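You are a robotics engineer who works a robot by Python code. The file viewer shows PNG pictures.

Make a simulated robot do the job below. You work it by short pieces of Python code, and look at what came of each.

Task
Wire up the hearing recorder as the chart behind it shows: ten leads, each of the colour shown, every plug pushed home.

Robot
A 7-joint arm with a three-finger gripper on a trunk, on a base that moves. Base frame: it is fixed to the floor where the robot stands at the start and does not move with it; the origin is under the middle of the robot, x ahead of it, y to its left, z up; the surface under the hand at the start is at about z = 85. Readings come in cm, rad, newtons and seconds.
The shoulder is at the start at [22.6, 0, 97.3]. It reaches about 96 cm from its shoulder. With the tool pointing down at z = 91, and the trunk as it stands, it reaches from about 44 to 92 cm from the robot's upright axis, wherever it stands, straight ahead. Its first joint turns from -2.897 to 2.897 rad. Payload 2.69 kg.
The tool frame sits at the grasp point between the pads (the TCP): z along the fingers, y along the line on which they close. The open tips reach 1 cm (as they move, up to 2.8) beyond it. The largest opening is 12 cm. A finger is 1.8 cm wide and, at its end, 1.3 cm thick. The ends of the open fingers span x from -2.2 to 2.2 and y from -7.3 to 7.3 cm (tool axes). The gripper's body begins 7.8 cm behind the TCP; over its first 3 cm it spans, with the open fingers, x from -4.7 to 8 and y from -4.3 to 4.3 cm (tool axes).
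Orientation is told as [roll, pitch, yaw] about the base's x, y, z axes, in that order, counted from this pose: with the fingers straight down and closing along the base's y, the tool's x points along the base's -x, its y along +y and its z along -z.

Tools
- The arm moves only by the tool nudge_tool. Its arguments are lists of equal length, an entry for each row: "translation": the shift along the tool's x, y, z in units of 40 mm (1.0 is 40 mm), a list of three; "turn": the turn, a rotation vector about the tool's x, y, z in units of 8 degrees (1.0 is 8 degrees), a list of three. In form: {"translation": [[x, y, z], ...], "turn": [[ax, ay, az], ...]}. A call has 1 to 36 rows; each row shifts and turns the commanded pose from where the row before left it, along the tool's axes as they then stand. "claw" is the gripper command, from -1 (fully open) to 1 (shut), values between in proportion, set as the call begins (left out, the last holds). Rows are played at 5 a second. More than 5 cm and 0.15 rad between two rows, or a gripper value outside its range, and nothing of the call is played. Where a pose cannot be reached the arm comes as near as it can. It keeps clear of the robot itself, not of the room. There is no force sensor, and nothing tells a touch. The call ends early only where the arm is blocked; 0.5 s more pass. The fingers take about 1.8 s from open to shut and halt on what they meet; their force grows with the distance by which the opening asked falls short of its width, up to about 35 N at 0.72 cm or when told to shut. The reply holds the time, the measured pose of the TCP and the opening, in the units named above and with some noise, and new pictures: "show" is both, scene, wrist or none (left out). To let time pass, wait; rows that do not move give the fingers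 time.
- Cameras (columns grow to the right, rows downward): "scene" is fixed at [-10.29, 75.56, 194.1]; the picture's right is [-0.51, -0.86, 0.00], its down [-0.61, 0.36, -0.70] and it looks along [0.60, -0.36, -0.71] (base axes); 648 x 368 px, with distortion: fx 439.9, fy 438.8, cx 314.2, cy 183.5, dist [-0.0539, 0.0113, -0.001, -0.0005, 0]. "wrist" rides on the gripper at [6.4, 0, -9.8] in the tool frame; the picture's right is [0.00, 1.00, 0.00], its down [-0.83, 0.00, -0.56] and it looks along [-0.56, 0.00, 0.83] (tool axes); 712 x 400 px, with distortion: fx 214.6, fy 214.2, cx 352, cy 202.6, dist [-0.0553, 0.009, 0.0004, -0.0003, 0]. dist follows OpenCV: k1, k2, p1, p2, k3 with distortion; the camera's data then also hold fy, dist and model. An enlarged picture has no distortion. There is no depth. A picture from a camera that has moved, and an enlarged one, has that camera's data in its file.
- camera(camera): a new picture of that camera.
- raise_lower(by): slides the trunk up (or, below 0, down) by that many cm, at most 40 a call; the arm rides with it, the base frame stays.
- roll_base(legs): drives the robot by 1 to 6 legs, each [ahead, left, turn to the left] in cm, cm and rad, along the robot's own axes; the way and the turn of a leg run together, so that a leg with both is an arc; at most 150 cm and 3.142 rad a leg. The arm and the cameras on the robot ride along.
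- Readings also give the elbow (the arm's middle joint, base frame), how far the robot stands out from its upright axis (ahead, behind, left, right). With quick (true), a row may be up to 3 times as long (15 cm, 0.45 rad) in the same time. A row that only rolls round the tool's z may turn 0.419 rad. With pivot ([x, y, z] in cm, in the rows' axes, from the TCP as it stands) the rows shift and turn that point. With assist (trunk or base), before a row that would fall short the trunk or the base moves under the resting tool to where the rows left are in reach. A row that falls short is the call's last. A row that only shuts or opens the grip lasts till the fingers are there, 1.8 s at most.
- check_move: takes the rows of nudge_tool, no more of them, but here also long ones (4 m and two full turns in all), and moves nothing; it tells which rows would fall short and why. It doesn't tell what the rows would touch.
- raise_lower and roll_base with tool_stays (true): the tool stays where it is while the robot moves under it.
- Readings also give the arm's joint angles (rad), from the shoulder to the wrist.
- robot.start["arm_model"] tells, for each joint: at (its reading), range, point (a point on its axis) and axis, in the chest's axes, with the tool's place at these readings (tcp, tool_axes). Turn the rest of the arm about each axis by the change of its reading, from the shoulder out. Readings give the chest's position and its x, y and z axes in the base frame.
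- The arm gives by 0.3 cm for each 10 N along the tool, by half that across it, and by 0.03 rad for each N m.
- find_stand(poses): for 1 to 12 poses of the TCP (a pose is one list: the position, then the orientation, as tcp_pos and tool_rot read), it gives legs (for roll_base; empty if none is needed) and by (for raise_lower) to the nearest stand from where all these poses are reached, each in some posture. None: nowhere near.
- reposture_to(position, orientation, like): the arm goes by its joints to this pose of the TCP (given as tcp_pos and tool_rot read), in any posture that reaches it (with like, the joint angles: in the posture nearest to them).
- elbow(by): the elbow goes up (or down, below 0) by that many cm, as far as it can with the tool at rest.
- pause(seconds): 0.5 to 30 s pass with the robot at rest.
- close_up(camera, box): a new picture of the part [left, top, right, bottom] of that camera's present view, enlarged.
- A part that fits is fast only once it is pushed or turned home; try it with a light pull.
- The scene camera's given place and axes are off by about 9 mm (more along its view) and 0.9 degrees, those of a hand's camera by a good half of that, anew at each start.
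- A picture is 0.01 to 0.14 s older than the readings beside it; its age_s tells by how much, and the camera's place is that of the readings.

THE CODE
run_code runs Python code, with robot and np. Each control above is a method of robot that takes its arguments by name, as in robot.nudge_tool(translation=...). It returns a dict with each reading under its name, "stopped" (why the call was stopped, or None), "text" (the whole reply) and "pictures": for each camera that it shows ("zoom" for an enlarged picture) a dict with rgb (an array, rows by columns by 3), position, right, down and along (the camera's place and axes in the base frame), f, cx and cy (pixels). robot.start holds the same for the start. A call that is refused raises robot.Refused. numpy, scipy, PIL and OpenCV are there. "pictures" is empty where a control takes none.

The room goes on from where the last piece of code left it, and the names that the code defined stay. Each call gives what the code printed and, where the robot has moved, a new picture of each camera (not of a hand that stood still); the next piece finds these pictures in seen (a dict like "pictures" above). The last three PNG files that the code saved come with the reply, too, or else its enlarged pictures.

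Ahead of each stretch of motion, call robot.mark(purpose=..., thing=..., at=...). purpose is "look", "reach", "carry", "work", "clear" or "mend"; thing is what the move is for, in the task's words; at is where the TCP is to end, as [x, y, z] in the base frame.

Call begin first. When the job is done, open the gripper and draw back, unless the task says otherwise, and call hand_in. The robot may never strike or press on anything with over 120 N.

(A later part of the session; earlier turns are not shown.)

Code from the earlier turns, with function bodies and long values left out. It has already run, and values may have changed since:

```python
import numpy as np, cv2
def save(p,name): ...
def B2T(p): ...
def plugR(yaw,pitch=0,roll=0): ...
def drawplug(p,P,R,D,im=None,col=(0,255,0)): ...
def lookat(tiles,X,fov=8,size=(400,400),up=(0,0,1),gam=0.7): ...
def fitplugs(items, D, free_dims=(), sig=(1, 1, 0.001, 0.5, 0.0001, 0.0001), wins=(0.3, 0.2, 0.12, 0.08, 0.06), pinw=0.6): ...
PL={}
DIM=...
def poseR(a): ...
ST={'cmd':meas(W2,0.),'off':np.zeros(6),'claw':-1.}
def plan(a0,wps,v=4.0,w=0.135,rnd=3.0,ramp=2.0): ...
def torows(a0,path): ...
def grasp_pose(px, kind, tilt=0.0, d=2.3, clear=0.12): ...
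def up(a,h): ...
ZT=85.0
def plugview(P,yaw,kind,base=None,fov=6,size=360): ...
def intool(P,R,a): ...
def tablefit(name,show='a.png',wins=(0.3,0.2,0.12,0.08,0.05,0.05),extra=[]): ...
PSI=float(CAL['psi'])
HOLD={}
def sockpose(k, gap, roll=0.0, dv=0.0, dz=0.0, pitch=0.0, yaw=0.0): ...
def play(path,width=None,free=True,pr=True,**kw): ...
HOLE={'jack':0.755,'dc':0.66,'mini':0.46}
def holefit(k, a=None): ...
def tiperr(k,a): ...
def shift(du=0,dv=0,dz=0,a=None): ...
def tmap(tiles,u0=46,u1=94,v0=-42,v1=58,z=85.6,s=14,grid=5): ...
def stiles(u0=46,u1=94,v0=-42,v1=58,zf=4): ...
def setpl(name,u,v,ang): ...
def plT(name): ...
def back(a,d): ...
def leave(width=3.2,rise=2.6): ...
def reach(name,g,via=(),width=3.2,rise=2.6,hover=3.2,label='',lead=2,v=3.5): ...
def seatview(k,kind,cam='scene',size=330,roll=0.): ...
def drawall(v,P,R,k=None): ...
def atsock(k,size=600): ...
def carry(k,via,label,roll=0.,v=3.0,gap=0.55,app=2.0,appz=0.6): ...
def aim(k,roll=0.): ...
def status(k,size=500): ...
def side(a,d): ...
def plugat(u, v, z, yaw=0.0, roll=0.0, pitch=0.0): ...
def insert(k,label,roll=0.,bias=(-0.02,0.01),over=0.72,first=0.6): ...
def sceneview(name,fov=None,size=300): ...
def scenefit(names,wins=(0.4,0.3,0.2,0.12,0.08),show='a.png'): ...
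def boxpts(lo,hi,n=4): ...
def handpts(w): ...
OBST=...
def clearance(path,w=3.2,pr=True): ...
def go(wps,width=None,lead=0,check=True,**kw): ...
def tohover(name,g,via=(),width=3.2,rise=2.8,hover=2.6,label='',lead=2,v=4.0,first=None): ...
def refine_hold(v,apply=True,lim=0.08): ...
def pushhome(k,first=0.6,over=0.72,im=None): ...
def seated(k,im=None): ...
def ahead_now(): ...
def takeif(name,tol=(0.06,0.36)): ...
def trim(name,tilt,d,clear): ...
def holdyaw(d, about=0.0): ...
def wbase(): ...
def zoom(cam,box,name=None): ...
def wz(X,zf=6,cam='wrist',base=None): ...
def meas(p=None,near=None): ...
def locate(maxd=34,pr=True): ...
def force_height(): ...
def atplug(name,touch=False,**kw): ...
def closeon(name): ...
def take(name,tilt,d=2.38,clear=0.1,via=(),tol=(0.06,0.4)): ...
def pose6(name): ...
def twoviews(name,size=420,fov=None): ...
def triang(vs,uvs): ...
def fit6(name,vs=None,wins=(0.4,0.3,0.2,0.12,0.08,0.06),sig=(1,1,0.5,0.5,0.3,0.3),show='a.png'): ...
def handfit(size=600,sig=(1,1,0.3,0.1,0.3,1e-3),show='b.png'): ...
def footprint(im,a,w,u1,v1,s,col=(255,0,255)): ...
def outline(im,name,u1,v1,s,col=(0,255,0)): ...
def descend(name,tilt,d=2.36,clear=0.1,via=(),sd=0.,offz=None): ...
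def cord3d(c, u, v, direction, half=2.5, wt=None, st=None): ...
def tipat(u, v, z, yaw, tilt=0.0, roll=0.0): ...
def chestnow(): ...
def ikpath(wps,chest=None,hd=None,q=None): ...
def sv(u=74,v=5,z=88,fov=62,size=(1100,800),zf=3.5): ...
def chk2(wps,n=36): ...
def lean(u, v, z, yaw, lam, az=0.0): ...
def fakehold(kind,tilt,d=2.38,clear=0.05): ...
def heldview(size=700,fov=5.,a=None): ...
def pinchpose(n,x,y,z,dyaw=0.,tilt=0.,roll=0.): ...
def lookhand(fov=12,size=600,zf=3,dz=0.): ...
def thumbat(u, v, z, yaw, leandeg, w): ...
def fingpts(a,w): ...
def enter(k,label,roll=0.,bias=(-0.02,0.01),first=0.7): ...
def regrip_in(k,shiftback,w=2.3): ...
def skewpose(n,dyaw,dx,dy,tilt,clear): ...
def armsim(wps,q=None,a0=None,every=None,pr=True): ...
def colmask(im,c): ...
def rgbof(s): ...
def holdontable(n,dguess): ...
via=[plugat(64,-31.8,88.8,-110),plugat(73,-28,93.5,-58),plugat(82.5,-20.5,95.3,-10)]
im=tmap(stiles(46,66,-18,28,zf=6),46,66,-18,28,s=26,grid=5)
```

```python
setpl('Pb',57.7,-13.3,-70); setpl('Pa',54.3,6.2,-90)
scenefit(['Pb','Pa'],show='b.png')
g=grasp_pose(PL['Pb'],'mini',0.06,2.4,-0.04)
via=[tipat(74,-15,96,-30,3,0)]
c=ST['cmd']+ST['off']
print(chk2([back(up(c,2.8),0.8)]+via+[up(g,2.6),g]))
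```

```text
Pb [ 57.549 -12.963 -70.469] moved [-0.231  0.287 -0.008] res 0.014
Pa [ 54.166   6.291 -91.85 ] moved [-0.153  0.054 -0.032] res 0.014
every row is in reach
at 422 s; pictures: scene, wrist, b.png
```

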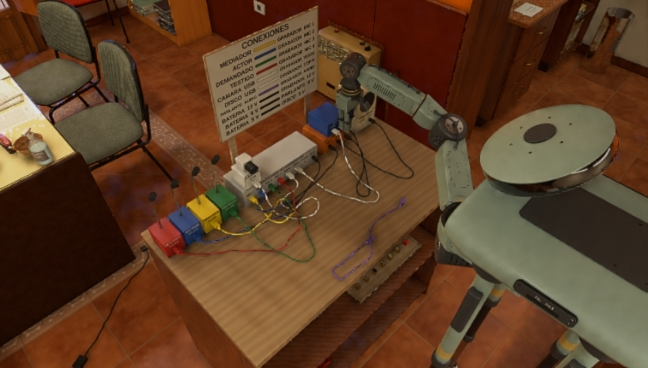

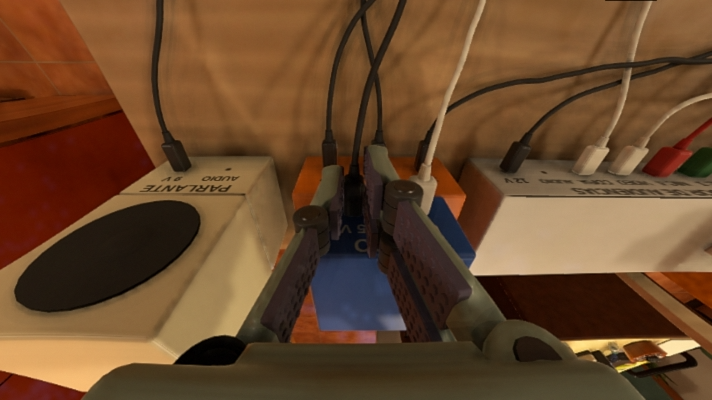

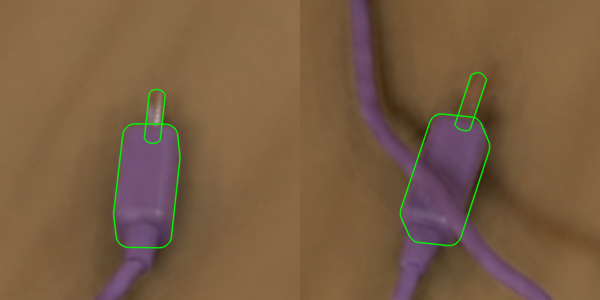

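```python
a=tohover('Pb',g,via=via,width=2.3,first=back(up(c,2.8),0.8),label='plug of the purple lead')
```

```text
clear [(('fing', 'disc'), 0.4, 0), (('fing', 'bat'), 2.3, 0), (('palm', 'spk'), 5.04, 0)]
t 426.0 rows 15 w 2.27 err [ 0.202 -0.053 -0.154  0.    -0.004  0.001] q [ 1.7   1.89 -1.09  2.45  2.09 -1.64  2.06] elb [ 37. -25. 110.]
loc n=0 rms 0.000 d [-0.05  0.    0.09] sd [0.09 0.08 0.1 ] | T [ 56.73 -10.55  90.43] -cmd [ 0.147 -0.066 -0.062 -0.    -0.004  0.001]
Pb moved [ 0.057 -0.111 -0.002] res 0.010
[ 57.576 -13.085 -70.606]
at 426 s; pictures: scene, wrist, a.png
```

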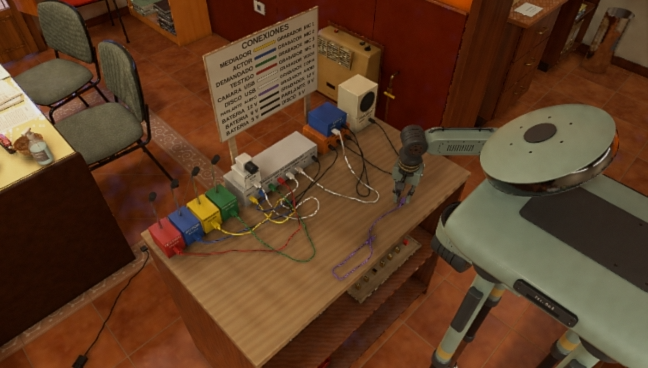

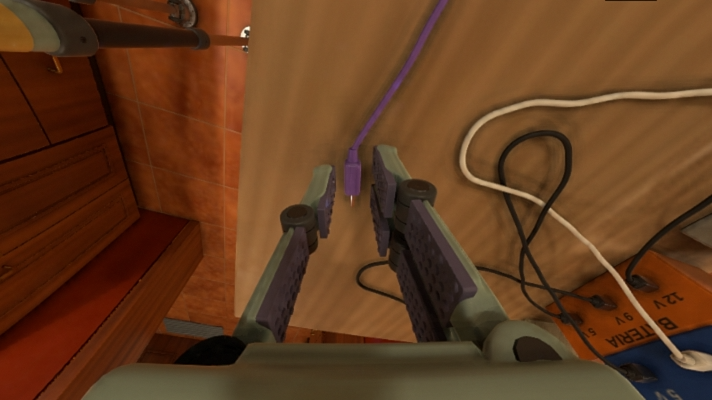

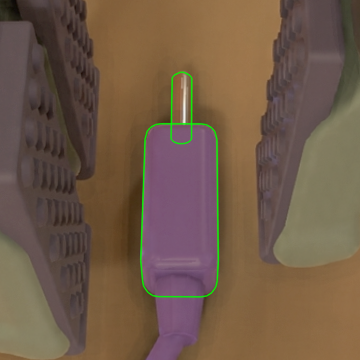

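```python
x=PL['Pb']; vh=plugview([x[0],x[1],ZT+0.6],x[3],'mini',size=600)
for H in (1.1,1.2,1.3):
    DD,xs,poses,e=fitplugs([[[vh],(x[0],x[1],0,x[3],0,0)]],dict(DIM['mini'],H=H),('L','W','pl','pw'),wins=(0.15,0.1,0.06,0.04,0.04))
    print({k:round(float(v),3) for k,v in DD.items()},e)
a=descend('Pb',0.06,2.4,-0.04); print(ahead_now())
```

```text
{'L': 2.817, 'W': 1.228, 'H': 1.1, 'r': 0.26, 'pl': 1.394, 'pw': 0.093, 'ph': 0.35} 0.003834307750206306
{'L': 2.752, 'W': 1.221, 'H': 1.2, 'r': 0.26, 'pl': 1.424, 'pw': 0.089, 'ph': 0.35} 0.0037173166559959733
{'L': 2.689, 'W': 1.213, 'H': 1.3, 'r': 0.26, 'pl': 1.465, 'pw': 0.094, 'ph': 0.35} 0.0037758008996083784
clear []
t 427.3 rows 5 w 2.27 err [ 0.207  0.08   0.072  0.004 -0.006  0.006] q [ 1.7   1.87 -1.15  2.48  2.03 -1.6   2.08] elb [ 38. -25. 109.]
loc n=0 rms 0.000 d [-0.06 -0.08 -0.03] sd [0.08 0.1  0.08] | T [ 56.76 -10.61  87.91] -cmd [ 0.171 -0.009  0.041  0.004 -0.006  0.005]
height set by touch, change 0.074
Pb moved [-0.135 -0.013 -0.004] res 0.004
plug in tool [-2.404 -0.193  2.515] yaw -0.007
(0.19224552679271809, 0.06789237401888215)
at 427 s; pictures: scene, wrist, a.png
```

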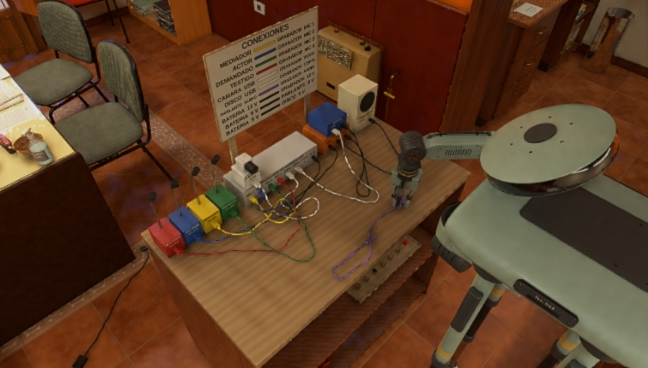

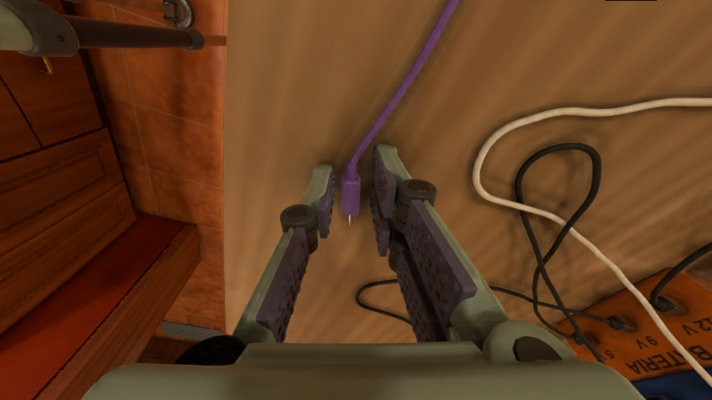

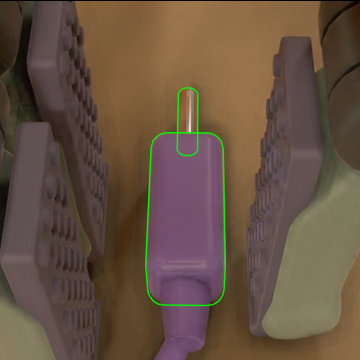

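```python
DIM['mini'].update(L=2.75,pl=1.4,W=1.2,H=1.2,ch=0.1)
P,R=tablefit('Pb',wins=(0.1,0.06,0.04,0.04)); ST['pl']=(P,R); print(intool(P,R,ST['loc'])[0])
print(takeif('Pb'),HOLD)
```

```text
Pb moved [-0.001  0.001 -0.   ] res 0.005
[-2.402 -0.193  2.514]
ahead 0.19 lowest corner 0.07
hold [-2.402 -0.193  2.514] ypr [-0.008  0.054 -0.006]
pin dy [np.float64(-0.192)] body front dx 0.006
t 428.0 width 1.2 None
pin dy [np.float64(0.004)] body front dx 0.238
plug rose in the hand by 0.284
pin dy [np.float64(-0.002)] body front dx -0.006
True {'name': 'Pb', 'p': array([-2.418, -0.02 ,  2.231]), 'R': array([[-0.999,  0.   , -0.054],
       [ 0.   ,  1.   ,  0.   ],
       [ 0.054,  0.   , -0.999]]), 'D': {'L': 2.75, 'W': 1.2, 'H': 1.2, 'r': 0.26, 'pl': 1.4, 'pw': 0.35, 'ph': 0.35, 'ch': 0.1}, 'dx0': np.float64(-0.005999999999999672)}
at 428 s; pictures: scene, wrist, a.png
```

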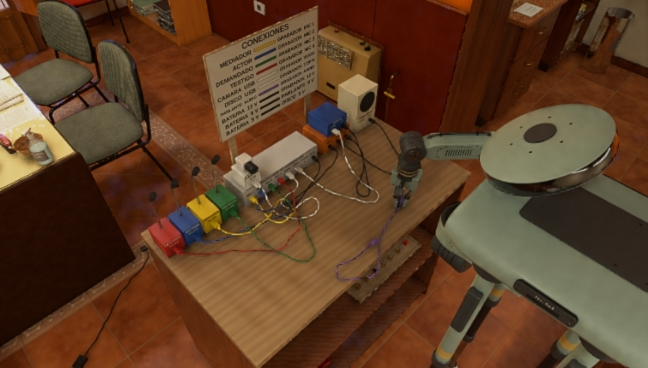

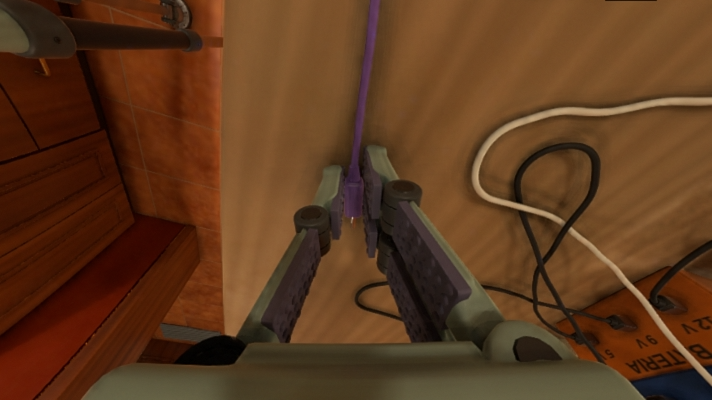

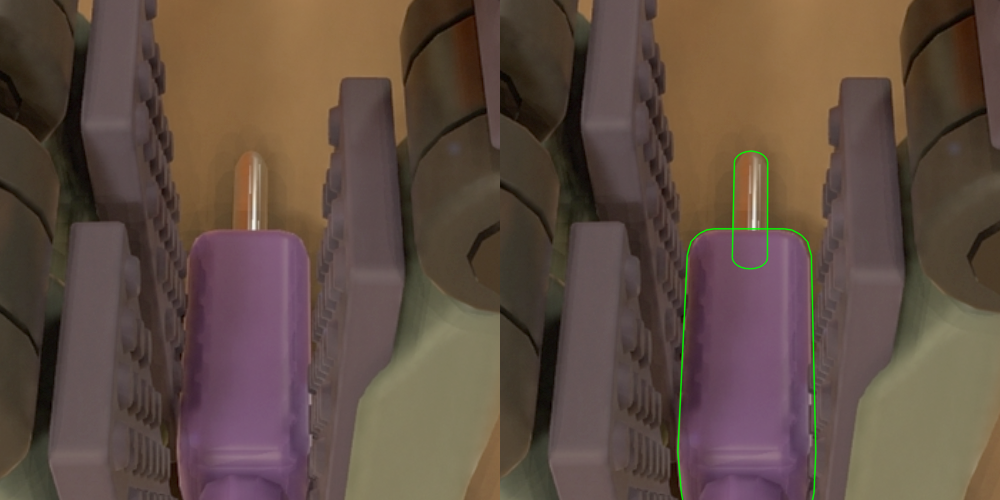

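```python
im=tmap(stiles(46,66,-18,28,zf=6),46,66,-18,28,s=26,grid=5); save(im,'a.png')
```

```text
at 428 s; pictures: a.png
```

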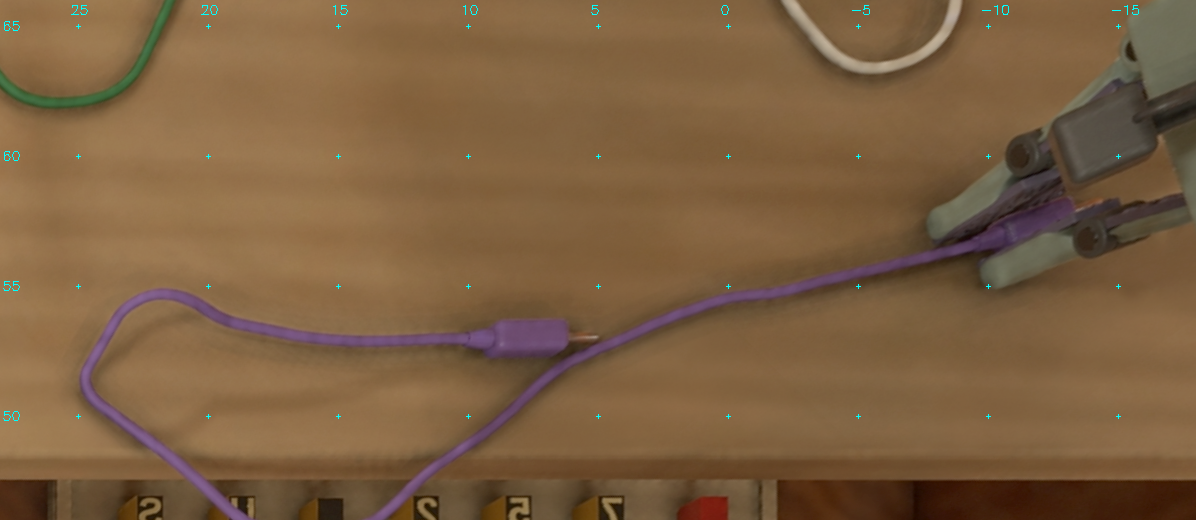

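```python
holdontable('Pb',2.6); print(HOLD)
P,R=handfit(sig=(1,1,0.3,0.1,0.3,1e-3),show='b.png')
vs=sceneview('Pb'); P0,R0_=ST['pl']
save(np.hstack([vs['rgb'],drawplug(vs,P0,R0_,DIM['mini'])]),'c.png')
```

```text
height set by touch, change 0.143
Pb moved [-0.023 -0.003 -0.015] res 0.009
hold [-2.608 -0.017  2.5  ] ypr [-0.015  0.05  -0.01 ]
ahead (0.39476244165636215, 0.060430478152142086)
pin dy [np.float64(0.002)] body front dx 0.014
{'name': 'Pb', 'p': array([-2.608, -0.02 ,  2.5  ]), 'R': array([[-0.999,  0.   , -0.05 ],
       [ 0.   ,  1.   ,  0.   ],
       [ 0.05 ,  0.   , -0.999]]), 'D': {'L': 2.75, 'W': 1.2, 'H': 1.2, 'r': 0.26, 'pl': 1.4, 'pw': 0.35, 'ph': 0.35, 'ch': 0.1}, 'dx0': np.float64(0.014000000000000346)}
in-hand fit: shift [-0.011  0.006  0.011] yaw,pitch,roll change [-0.013 -0.004  0.   ] res 0.006
at 428 s; pictures: a.png, b.png, c.png
```

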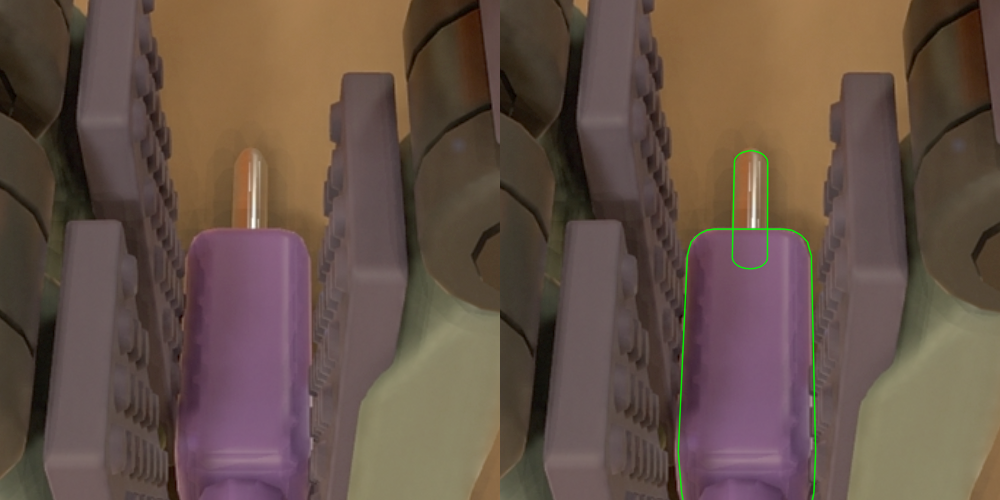

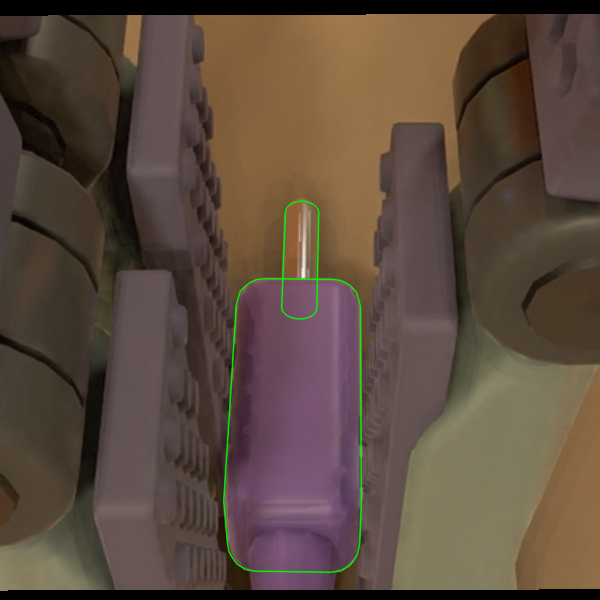

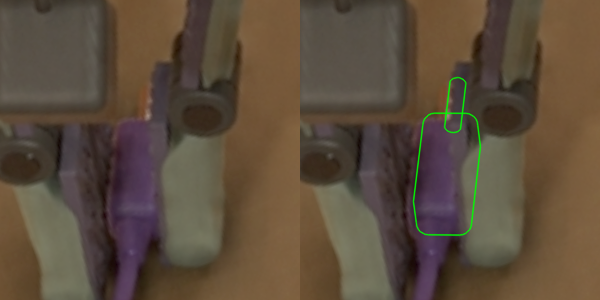

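```python
HOLD['p'][2]-=0.03; HOLD['p'][0]+=0.022
via=[plugat(58.8,-13.6,88.3,-64),plugat(69,-9,92,-30),plugat(82.5,-0.8,91.8,-4)]
print(chk2(via+[sockpose('AUD',0.55)]),HOLE)
a=carry('AUD',via,'purple lead to GRABADOR AUDIO',app=0.3,appz=1.6,gap=0.5)
```

```text
every row is in reach {'jack': 0.755, 'dc': 0.66, 'mini': 0.46}
clear [(('fing', 'rec'), 2.27, 16), (('bump', 'rec'), 6.87, 16), (('palm', 'rec'), 6.99, 16)]
t 432.3 rows 17 w 1.20 err [ 0.209  0.003 -0.054  0.004  0.001  0.002] q [ 0.78  1.82 -1.4   1.52  1.78 -1.71  0.78] elb [ 62.  -6. 107.]
loc n=12 rms 0.007 d [-0.08  0.18 -0.06] sd [0.02 0.01 0.02] | T [86.97  0.55 90.31] -cmd [ 0.086  0.151 -0.116  0.002  0.001  0.002]
hole [ 0.035  0.009 -0.002  0.006] tip [-0.502  0.24  -0.133]
at 432 s; pictures: scene, wrist, a.png
```

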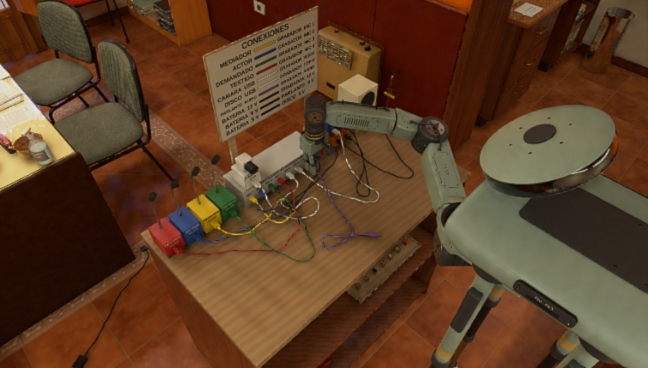

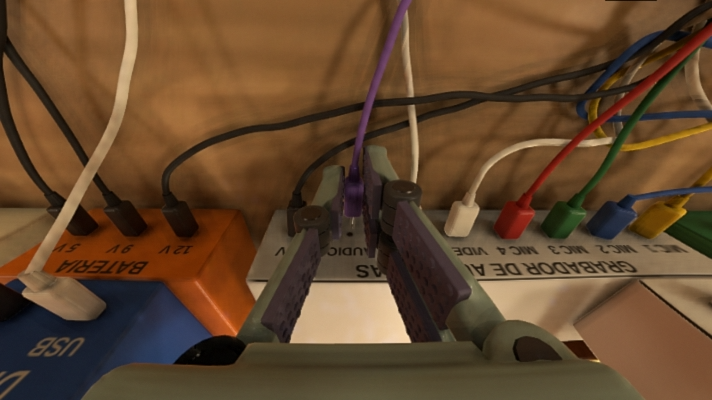

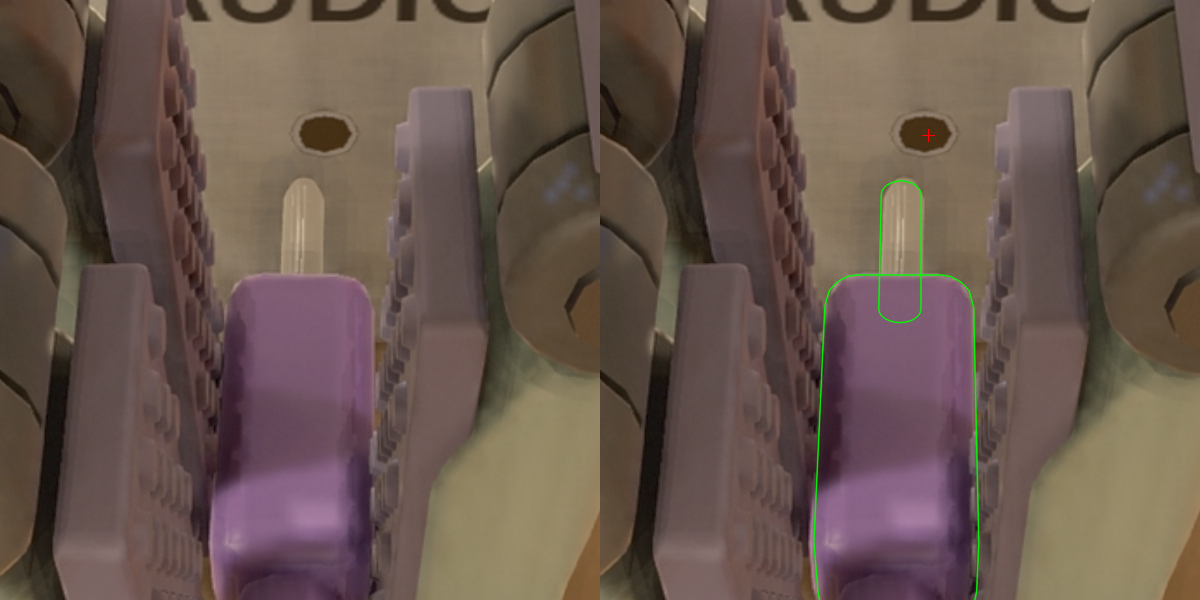

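```python
a=ST['loc']; Rt=poseR(a); P=a[:3]+Rt@HOLD['p']; R=Rt@HOLD['R']
t=wz(P+0.5*R[:,0],6,cam='scene'); v=lookat([t],P+0.5*R[:,0],7,(500,500))
save(np.hstack([v['rgb'],drawall(v,P,R,'AUD')]),'a.png')
```

```text
at 432 s; pictures: a.png
```

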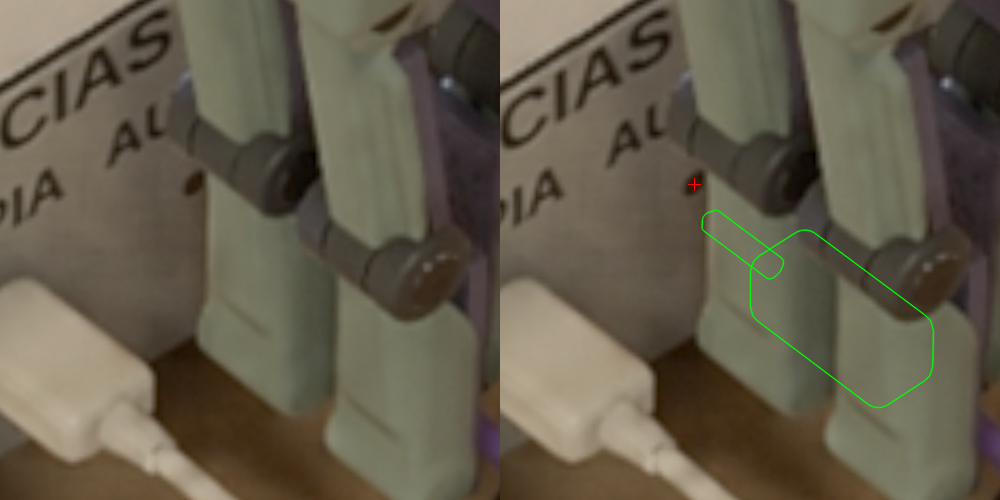

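```python
print(insert('AUD','purple plug into GRABADOR AUDIO',bias=(0.0,0),first=0.55,over=0.72))
```

```text
trim v -0.204 z 0.141
pin dy [np.float64(-0.02)] body front dx 0.022
entered [ 0.436  0.065 -0.017] +dx 0.44
t 435.2 rows 8 w 1.20 err [ 0.322  0.085 -0.179  0.008  0.007  0.005] q [ 0.74  1.81 -1.4   1.44  1.76 -1.72  0.73] elb [ 63.  -5. 106.]
loc n=10 rms 0.002 d [-0.08  0.12  0.02] sd [0.02 0.02 0.02] | T [88.88  0.36 90.41] -cmd [ 0.208  0.183 -0.159  0.006  0.007  0.006]
pin dy [np.float64(-0.044)] body front dx 0.018
tip [ 1.42   0.059 -0.009] gap to face -0.030
True
at 435 s; pictures: scene, wrist, a.png
```

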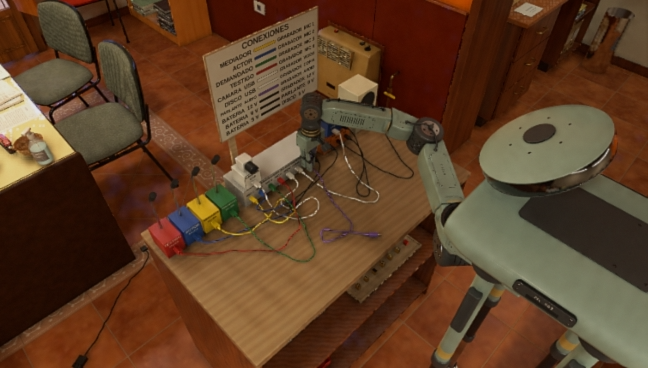

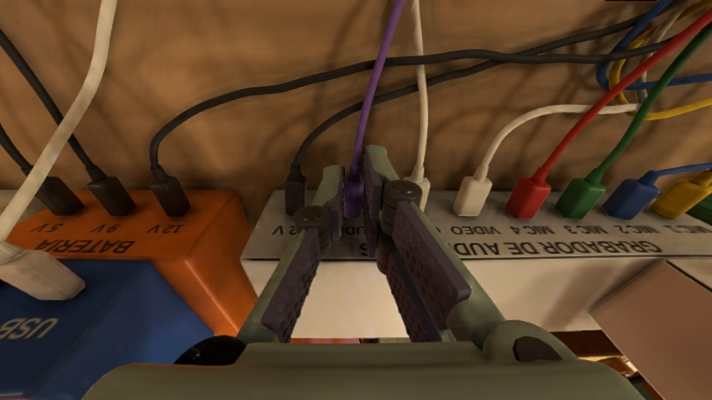

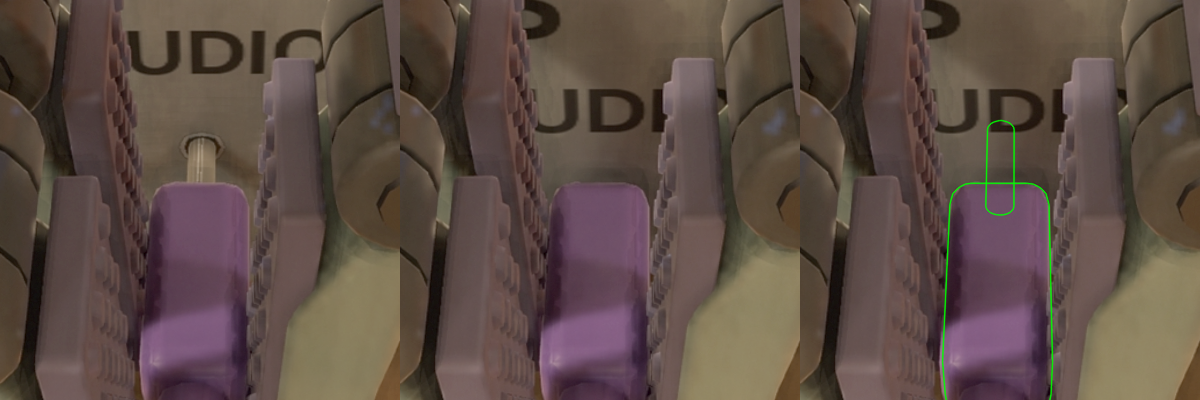

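```python
im=tmap(stiles(46,80,-15,28,zf=6),46,80,-15,28,s=26,grid=5); save(im,'a.png')
print(OBST)
```

```text
{'rec': ((91.57592677305767, -6, 85), (102.57592677305767, 26.5, 92.3)), 'bat': ((91.57592677305767, -23, 85), (102.57592677305767, -9.3, 92.3)), 'disc': ((91.57592677305767, -21, 92), (101.57592677305767, -11.3, 98.25)), 'spk': ((91.47592677305768, -37.5, 85), (101.57592677305767, -26.8, 102.7)), 'cam': ((91.57592677305767, 19.2, 92), (98.57592677305767, 25.3, 98.25)), 'camtop': ((92.87592677305767, 20.2, 98), (97.57592677305767, 24.3, 102.5)), 'lens': ((90.07592677305767, 20.85, 98.75), (93.57592677305767, 23.75, 101.7)), 'mics': ((91.57592677305767, 29.3, 85), (100.57592677305767, 56, 92.1)), 'necks': ((94.07592677305767, 30.8, 92), (98.57592677305767, 54.3, 109.5)), 'chart': ((103.57592677305767, -16, 85), (106.57592677305767, 42, 135))}
at 435 s; pictures: a.png
```

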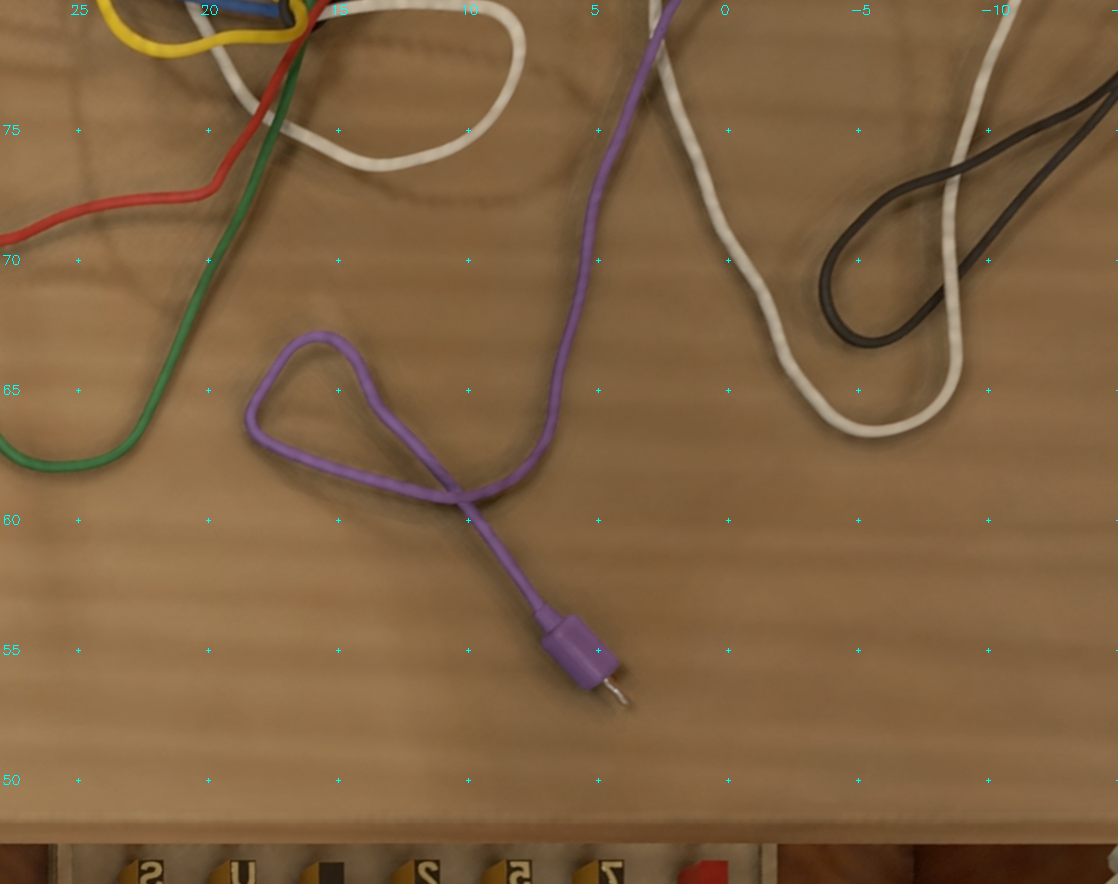

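```python
setpl('Pa',54.1,4.8,-141); scenefit(['Pa'],show='b.png')
c=ST['cmd']+ST['off']; first=back(up(c,3.2),0.6)
for yaw in (-141,-135,-130,-125,-120,-115):
    x=PL['Pa'].copy(); x[3]=PSI+np.radians(yaw)
    g=grasp_pose(x,'mini',0.245,2.4,-0.04)
    print(yaw,chk2([first,tipat(72,3,94,yaw/2,7,0),up(g,2.6),g]))
```

```text
Pa [  53.904    4.781 -137.116] moved [-0.185 -0.068  0.068] res 0.015
-141 would fall short: row 16, 17, 18, 19, 20 (row 16: joint 2, 7 at its end (1 is at the shoulder); short by 1.7 cm and 0.122 rad; another posture of the 
-135 would fall short: row 15, 16, 17, 18, 19 (row 15: joint 2, 7 at its end (1 is at the shoulder); short by 0.6 cm and 0.035 rad; another posture of the 
-130 would fall short: row 15, 16, 17, 18 (row 15: joint 2, 7 at its end (1 is at the shoulder); short by 1.6 cm and 0.105 rad; another posture of the arm 
-125 would fall short: row 15, 16, 17, 18 (row 15: joint 2, 7 at its end (1 is at the shoulder); short by 1.0 cm and 0.052 rad; another posture of the arm 
-120 would fall short: row 15, 16, 17, 18 (row 15: joint 2, 7 at its end (1 is at the shoulder); short by 2.1 cm and 0.122 rad; another posture of the arm 
-115 would fall short: row 14, 15, 16 (row 14: joint 2, 7 at its end (1 is at the shoulder); short by 1.1 cm and 0.07 rad; another posture of the arm reach
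at 435 s; pictures: scene, wrist, b.png
```

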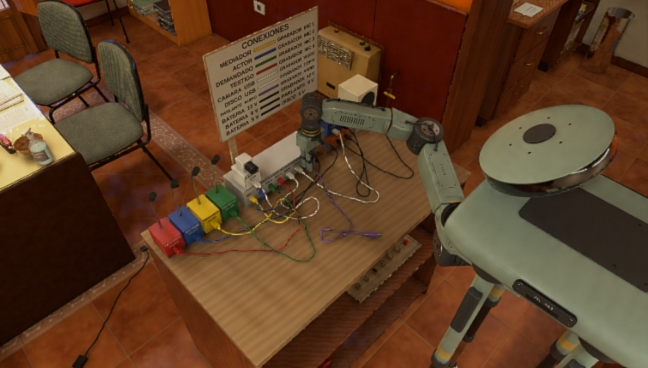

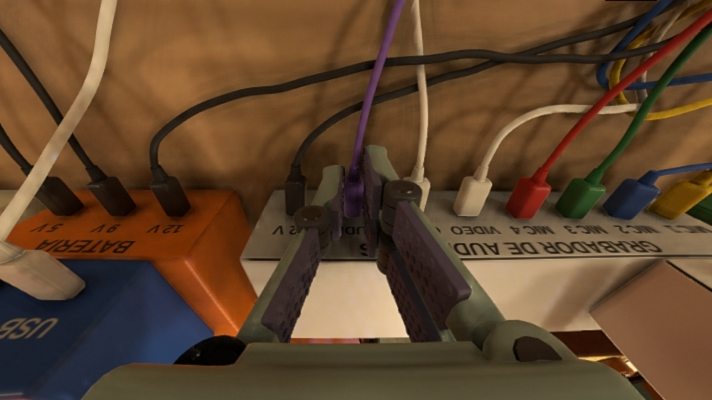

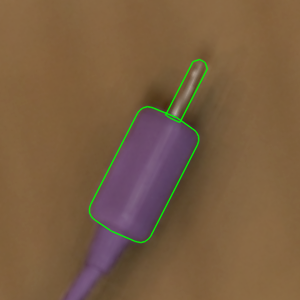

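```python
print([ (j['range']) for j in robot.start['arm_model']['joints']] if 'joints' in robot.start['arm_model'] else robot.start['arm_model'])
def chkfull(wps,n=36):
    p=plan(ST['cmd'],wps,v=4,w=0.14,ramp=1.0)
    idx=np.unique(np.round(np.linspace(0,len(p)-1,min(n,len(p)))).astype(int)); tr,tu=torows(ST['cmd'],p[idx])
    return robot.check_move(translation=tr,turn=tu)['text'][:420]
for yaw in (-137,-110,-100,223,215,205,195):
    x=PL['Pa'].copy(); x[3]=PSI+np.radians(yaw)
    g=grasp_pose(x,'mini',0.245,2.4,-0.04)
    w=[first,tipat(72,3,94,yaw/2,7,0),up(g,2.6),g]
    print(yaw,chkfull(w)); print('   ',armsim(w,pr=False)[-1].round(2))
print(chestnow(), B2T(chestnow()[0]))
```

```text
{'at': [0.97529, 1.91585, -0.87965, 2.22669, -0.85259, 1.84342, -1.66155], 'range': [[-2.86234, 2.86234], [-1.15192, 2.16421], [-2.56563, 2.56563], [0.03491, 2.56563], [-2.86234, 2.86234], [-2.00713, 2.00713], [-3.00197, 3.00197]], 'point': [[10.0, 0.0, 10.0], [10.0, 0.0, 0.0], [15.7, -8.41, 3.65], [30.83, -25.89, 14.29], [34.43, -15.71, 19.63], [36.57, 7.77, 26.22], [36.57, 7.77, 19.22]], 'axis': [[0.0, 0.0, -1.0], [-0.8278, -0.561, 0.0], [0.5279, -0.779, 0.3383], [-0.6739, -0.1418, 0.7251], [0.0877, 0.9591, 0.2691], [-0.9958, 0.0911, -0.0002], [0.0002, -0.0002, -1.0]], 'slides': [False, False, False, False, False, False, False], 'tcp': [36.58, 7.77, 2.68], 'tool_axes': [[-1.0, 0.0005, -0.0002], [0.0005, 1.0, -0.0002], [0.0002, -0.0002, -1.0]]}
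-137 would fall short: row 15, 16, 17, 18, 19 (row 15: joint 2, 7 at its end (1 is at the shoulder); short by 0.9 cm and 0.07 rad; another posture of the arm reaches the last pose; with assist the robot looks for a place from which the rows are in reach)
    [ 1.46  2.16 -1.3   2.36  2.39 -1.41  3.  ]
-110 would fall short: row 14, 15, 16 (row 14: joint 2, 7 at its end (1 is at the shoulder); short by 0.4 cm and 0.017 rad; another posture of the arm reaches the last pose; with assist the robot looks for a place from which the rows are in reach)
    [ 1.2   2.16 -1.24  2.41  2.29 -1.49  3.  ]
-100 would fall short: row 13, 14, 15 (row 13: joint 2, 7 at its end (1 is at the shoulder); short by 0.8 cm and 0.035 rad; another posture of the arm reaches the last pose; with assist the robot looks for a place from which the rows are in reach)
    [ 1.12  2.16 -1.21  2.44  2.26 -1.51  3.  ]
223 every row is in reach
    [ 0.81  1.62 -1.13  2.37  2.13 -1.98 -2.21]
215 every row is in reach
    [ 0.83  1.6  -1.13  2.36  2.13 -1.99 -2.1 ]
205 every row is in reach
    [ 0.86  1.57 -1.12  2.35  2.14 -1.99 -1.96]
195 every row is in reach
    [ 0.89  1.54 -1.11  2.34  2.14 -1.99 -1.81]
(array([20.84,  5.58, 97.25]), np.float64(0.2535163425510572)) [21.574  0.101 97.25 ]
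at 435 s; pictures: scene, wrist
```

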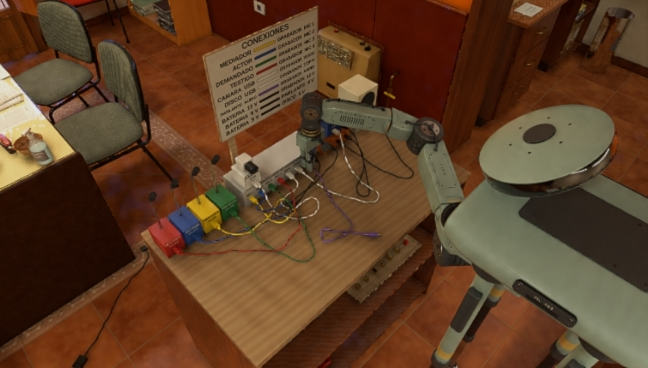

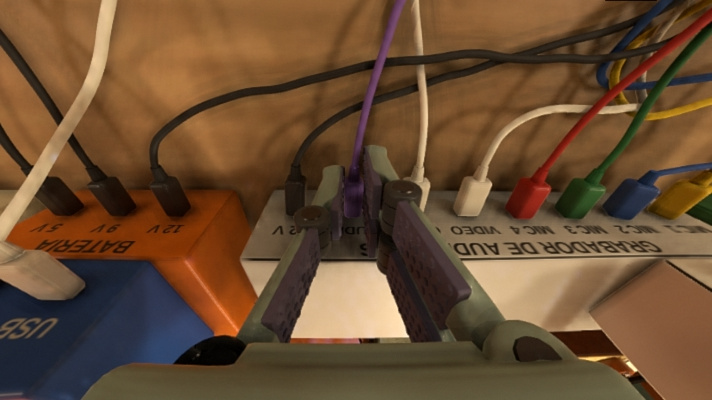

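```python
import copy
H0=copy.deepcopy(HOLD)
for tilt in (0.15,0.18,0.2,0.22,0.245):
  for d in (2.35,2.5):
    x=PL['Pa']; g=grasp_pose(x,'mini',tilt,d,0.05); p,Rr=intool(np.array([x[0],x[1],ZT+0.6]),plugR(x[3]),g)
    HOLD['p']=p; HOLD['R']=Rr
    print(tilt,d,p,end=' '); clearance([sockpose('PA',-1.4)],1.2)
HOLD.update(H0)
```

```text
0.15 2.35 [-2.357 -0.     2.932] clear [(('bump', 'spk'), -0.72, 0), (('fing', 'spk'), 0.07, 0), (('palm', 'spk'), 1.33, 0)]
0.15 2.5 [-2.505 -0.     2.955] clear [(('bump', 'spk'), -0.57, 0), (('fing', 'spk'), 0.22, 0), (('palm', 'spk'), 1.48, 0)]
0.18 2.35 [-2.34  -0.     3.067] clear [(('bump', 'spk'), -0.36, 0), (('fing', 'spk'), 0.09, 0), (('palm', 'spk'), 1.67, 0)]
0.18 2.5 [-2.488 -0.     3.094] clear [(('bump', 'spk'), -0.21, 0), (('fing', 'spk'), 0.24, 0), (('palm', 'spk'), 1.82, 0)]
0.2 2.35 [-2.326 -0.     3.156] clear [(('bump', 'spk'), -0.12, 0), (('fing', 'spk'), 0.1, 0), (('palm', 'spk'), 1.9, 0)]
0.2 2.5 [-2.473 -0.     3.186] clear [(('bump', 'spk'), 0.03, 0), (('fing', 'spk'), 0.25, 0), (('palm', 'spk'), 2.05, 0)]
0.22 2.35 [-2.309 -0.     3.245] clear [(('fing', 'spk'), 0.11, 0), (('bump', 'spk'), 0.12, 0), (('palm', 'spk'), 2.13, 0)]
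0.22 2.5 [-2.455 -0.     3.277] clear [(('fing', 'spk'), 0.26, 0), (('bump', 'spk'), 0.27, 0), (('palm', 'spk'), 2.28, 0)]
0.245 2.35 [-2.284 -0.     3.354] clear [(('fing', 'spk'), 0.12, 0), (('bump', 'spk'), 0.42, 0), (('palm', 'spk'), 2.41, 0)]
0.245 2.5 [-2.429 -0.     3.391] clear [(('fing', 'spk'), 0.27, 0), (('bump', 'spk'), 0.57, 0), (('palm', 'spk'), 2.56, 0)]
at 435 s; pictures: none, as the robot has not moved
```

```python
PL['Pa'][3]=PSI+np.radians(plT('Pa')[2]%360)
g=grasp_pose(PL['Pa'],'mini',0.22,2.42,-0.04); print(g)
via=[tipat(79,1.5,93.5,50,5,0),tipat(66,5,92.5,140,9,0)]
print(chk2([first]+via+[up(g,2.6),g]))
a=tohover('Pa',g,via=via,width=2.3,first=first,label='last plug of the purple lead')
```

```text
[52.544 20.881 88.173  4.147  0.22   0.   ]
every row is in reach
clear [(('fing', 'rec'), 0.59, 0), (('fing', 'bat'), 6.71, 0), (('palm', 'rec'), 7.29, 0)]
t 442.9 rows 35 w 2.30 err [ 0.129  0.014 -0.314  0.003 -0.006  0.001] q [ 0.91  1.85 -1.15  2.35  2.22 -1.81 -2.35] elb [ 60. -10. 109.]
loc n=0 rms 0.000 d [-0.   -0.05  0.22] sd [0.08 0.08 0.16] | T [56.13  6.88 90.66] -cmd [ 0.139 -0.035 -0.089  0.003 -0.005  0.001]
Pa moved [ 0.073 -0.002  0.006] res 0.009
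[ 53.974   4.761 223.228]
at 443 s; pictures: scene, wrist, a.png
```

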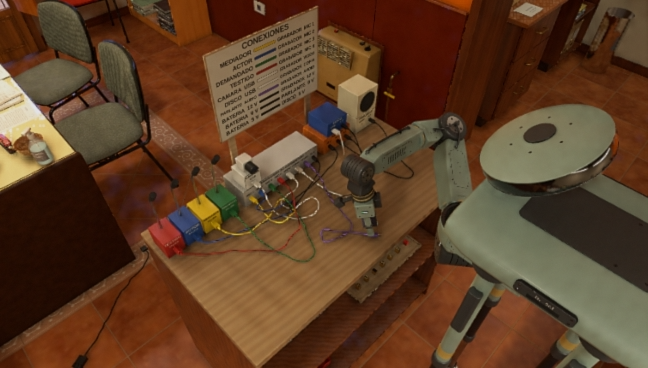

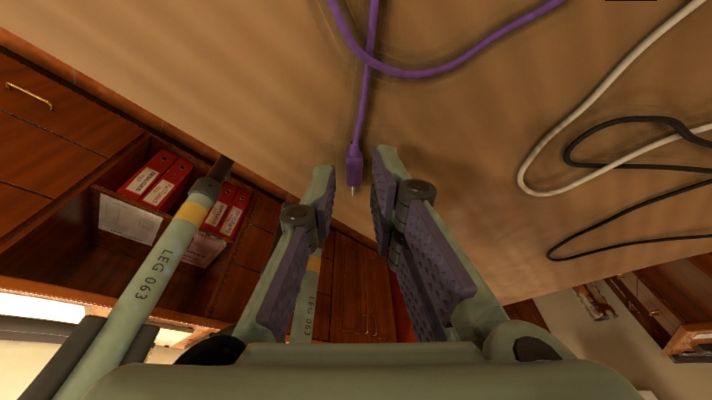

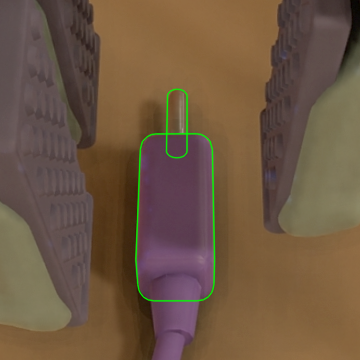

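```python
a=descend('Pa',0.22,2.42,-0.06); print(ahead_now())
```

```text
clear []
t 444.1 rows 5 w 2.30 err [ 0.126  0.048  0.087  0.002 -0.004  0.004] q [ 0.91  1.83 -1.21  2.38  2.16 -1.78 -2.35] elb [ 60. -10. 108.]
loc n=0 rms 0.000 d [-0.01 -0.05 -0.05] sd [0.08 0.08 0.08] | T [56.19  6.87 88.19] -cmd [ 0.134 -0.002  0.038  0.002 -0.004  0.004]
height set by touch, change 0.090
Pa moved [ 0.047  0.078 -0.005] res 0.005
plug in tool [-2.323  0.002  3.249] yaw -0.008
(0.2269319839699835, 0.06880206217559248)
at 444 s; pictures: scene, wrist, a.png
```

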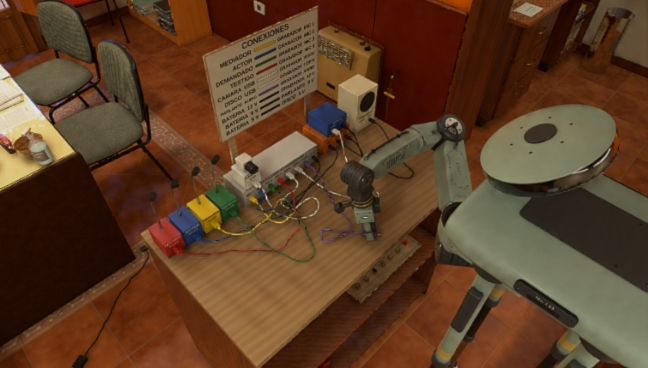

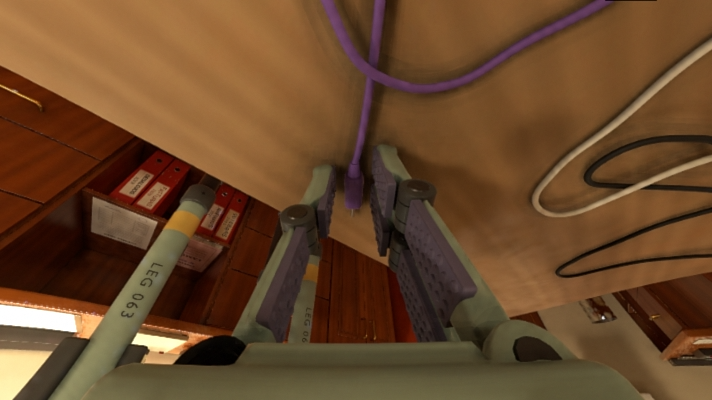

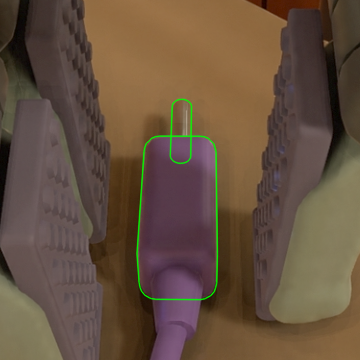

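```python
print(takeif('Pa'),HOLD); P,R=handfit(show='b.png')
```

```text
ahead 0.23 lowest corner 0.07
hold [-2.323  0.002  3.249] ypr [-0.008  0.216 -0.006]
pin dy [np.float64(0.074)] body front dx 0.01
t 445.1 width 1.23 None
pin dy [np.float64(0.05)] body front dx 0.202
plug rose in the hand by 0.181
pin dy [np.float64(0.048)] body front dx -0.006
True {'name': 'Pa', 'p': array([-2.362, -0.02 ,  3.072]), 'R': array([[-0.977,  0.   , -0.214],
       [ 0.   ,  1.   ,  0.   ],
       [ 0.214,  0.   , -0.977]]), 'D': {'L': 2.75, 'W': 1.2, 'H': 1.2, 'r': 0.26, 'pl': 1.4, 'pw': 0.35, 'ph': 0.35, 'ch': 0.1}, 'dx0': np.float64(-0.005999999999999672)}
in-hand fit: shift [ 0.12  -0.02  -0.133] yaw,pitch,roll change [-0.025 -0.009  0.   ] res 0.006
at 445 s; pictures: scene, wrist, a.png, b.png
```

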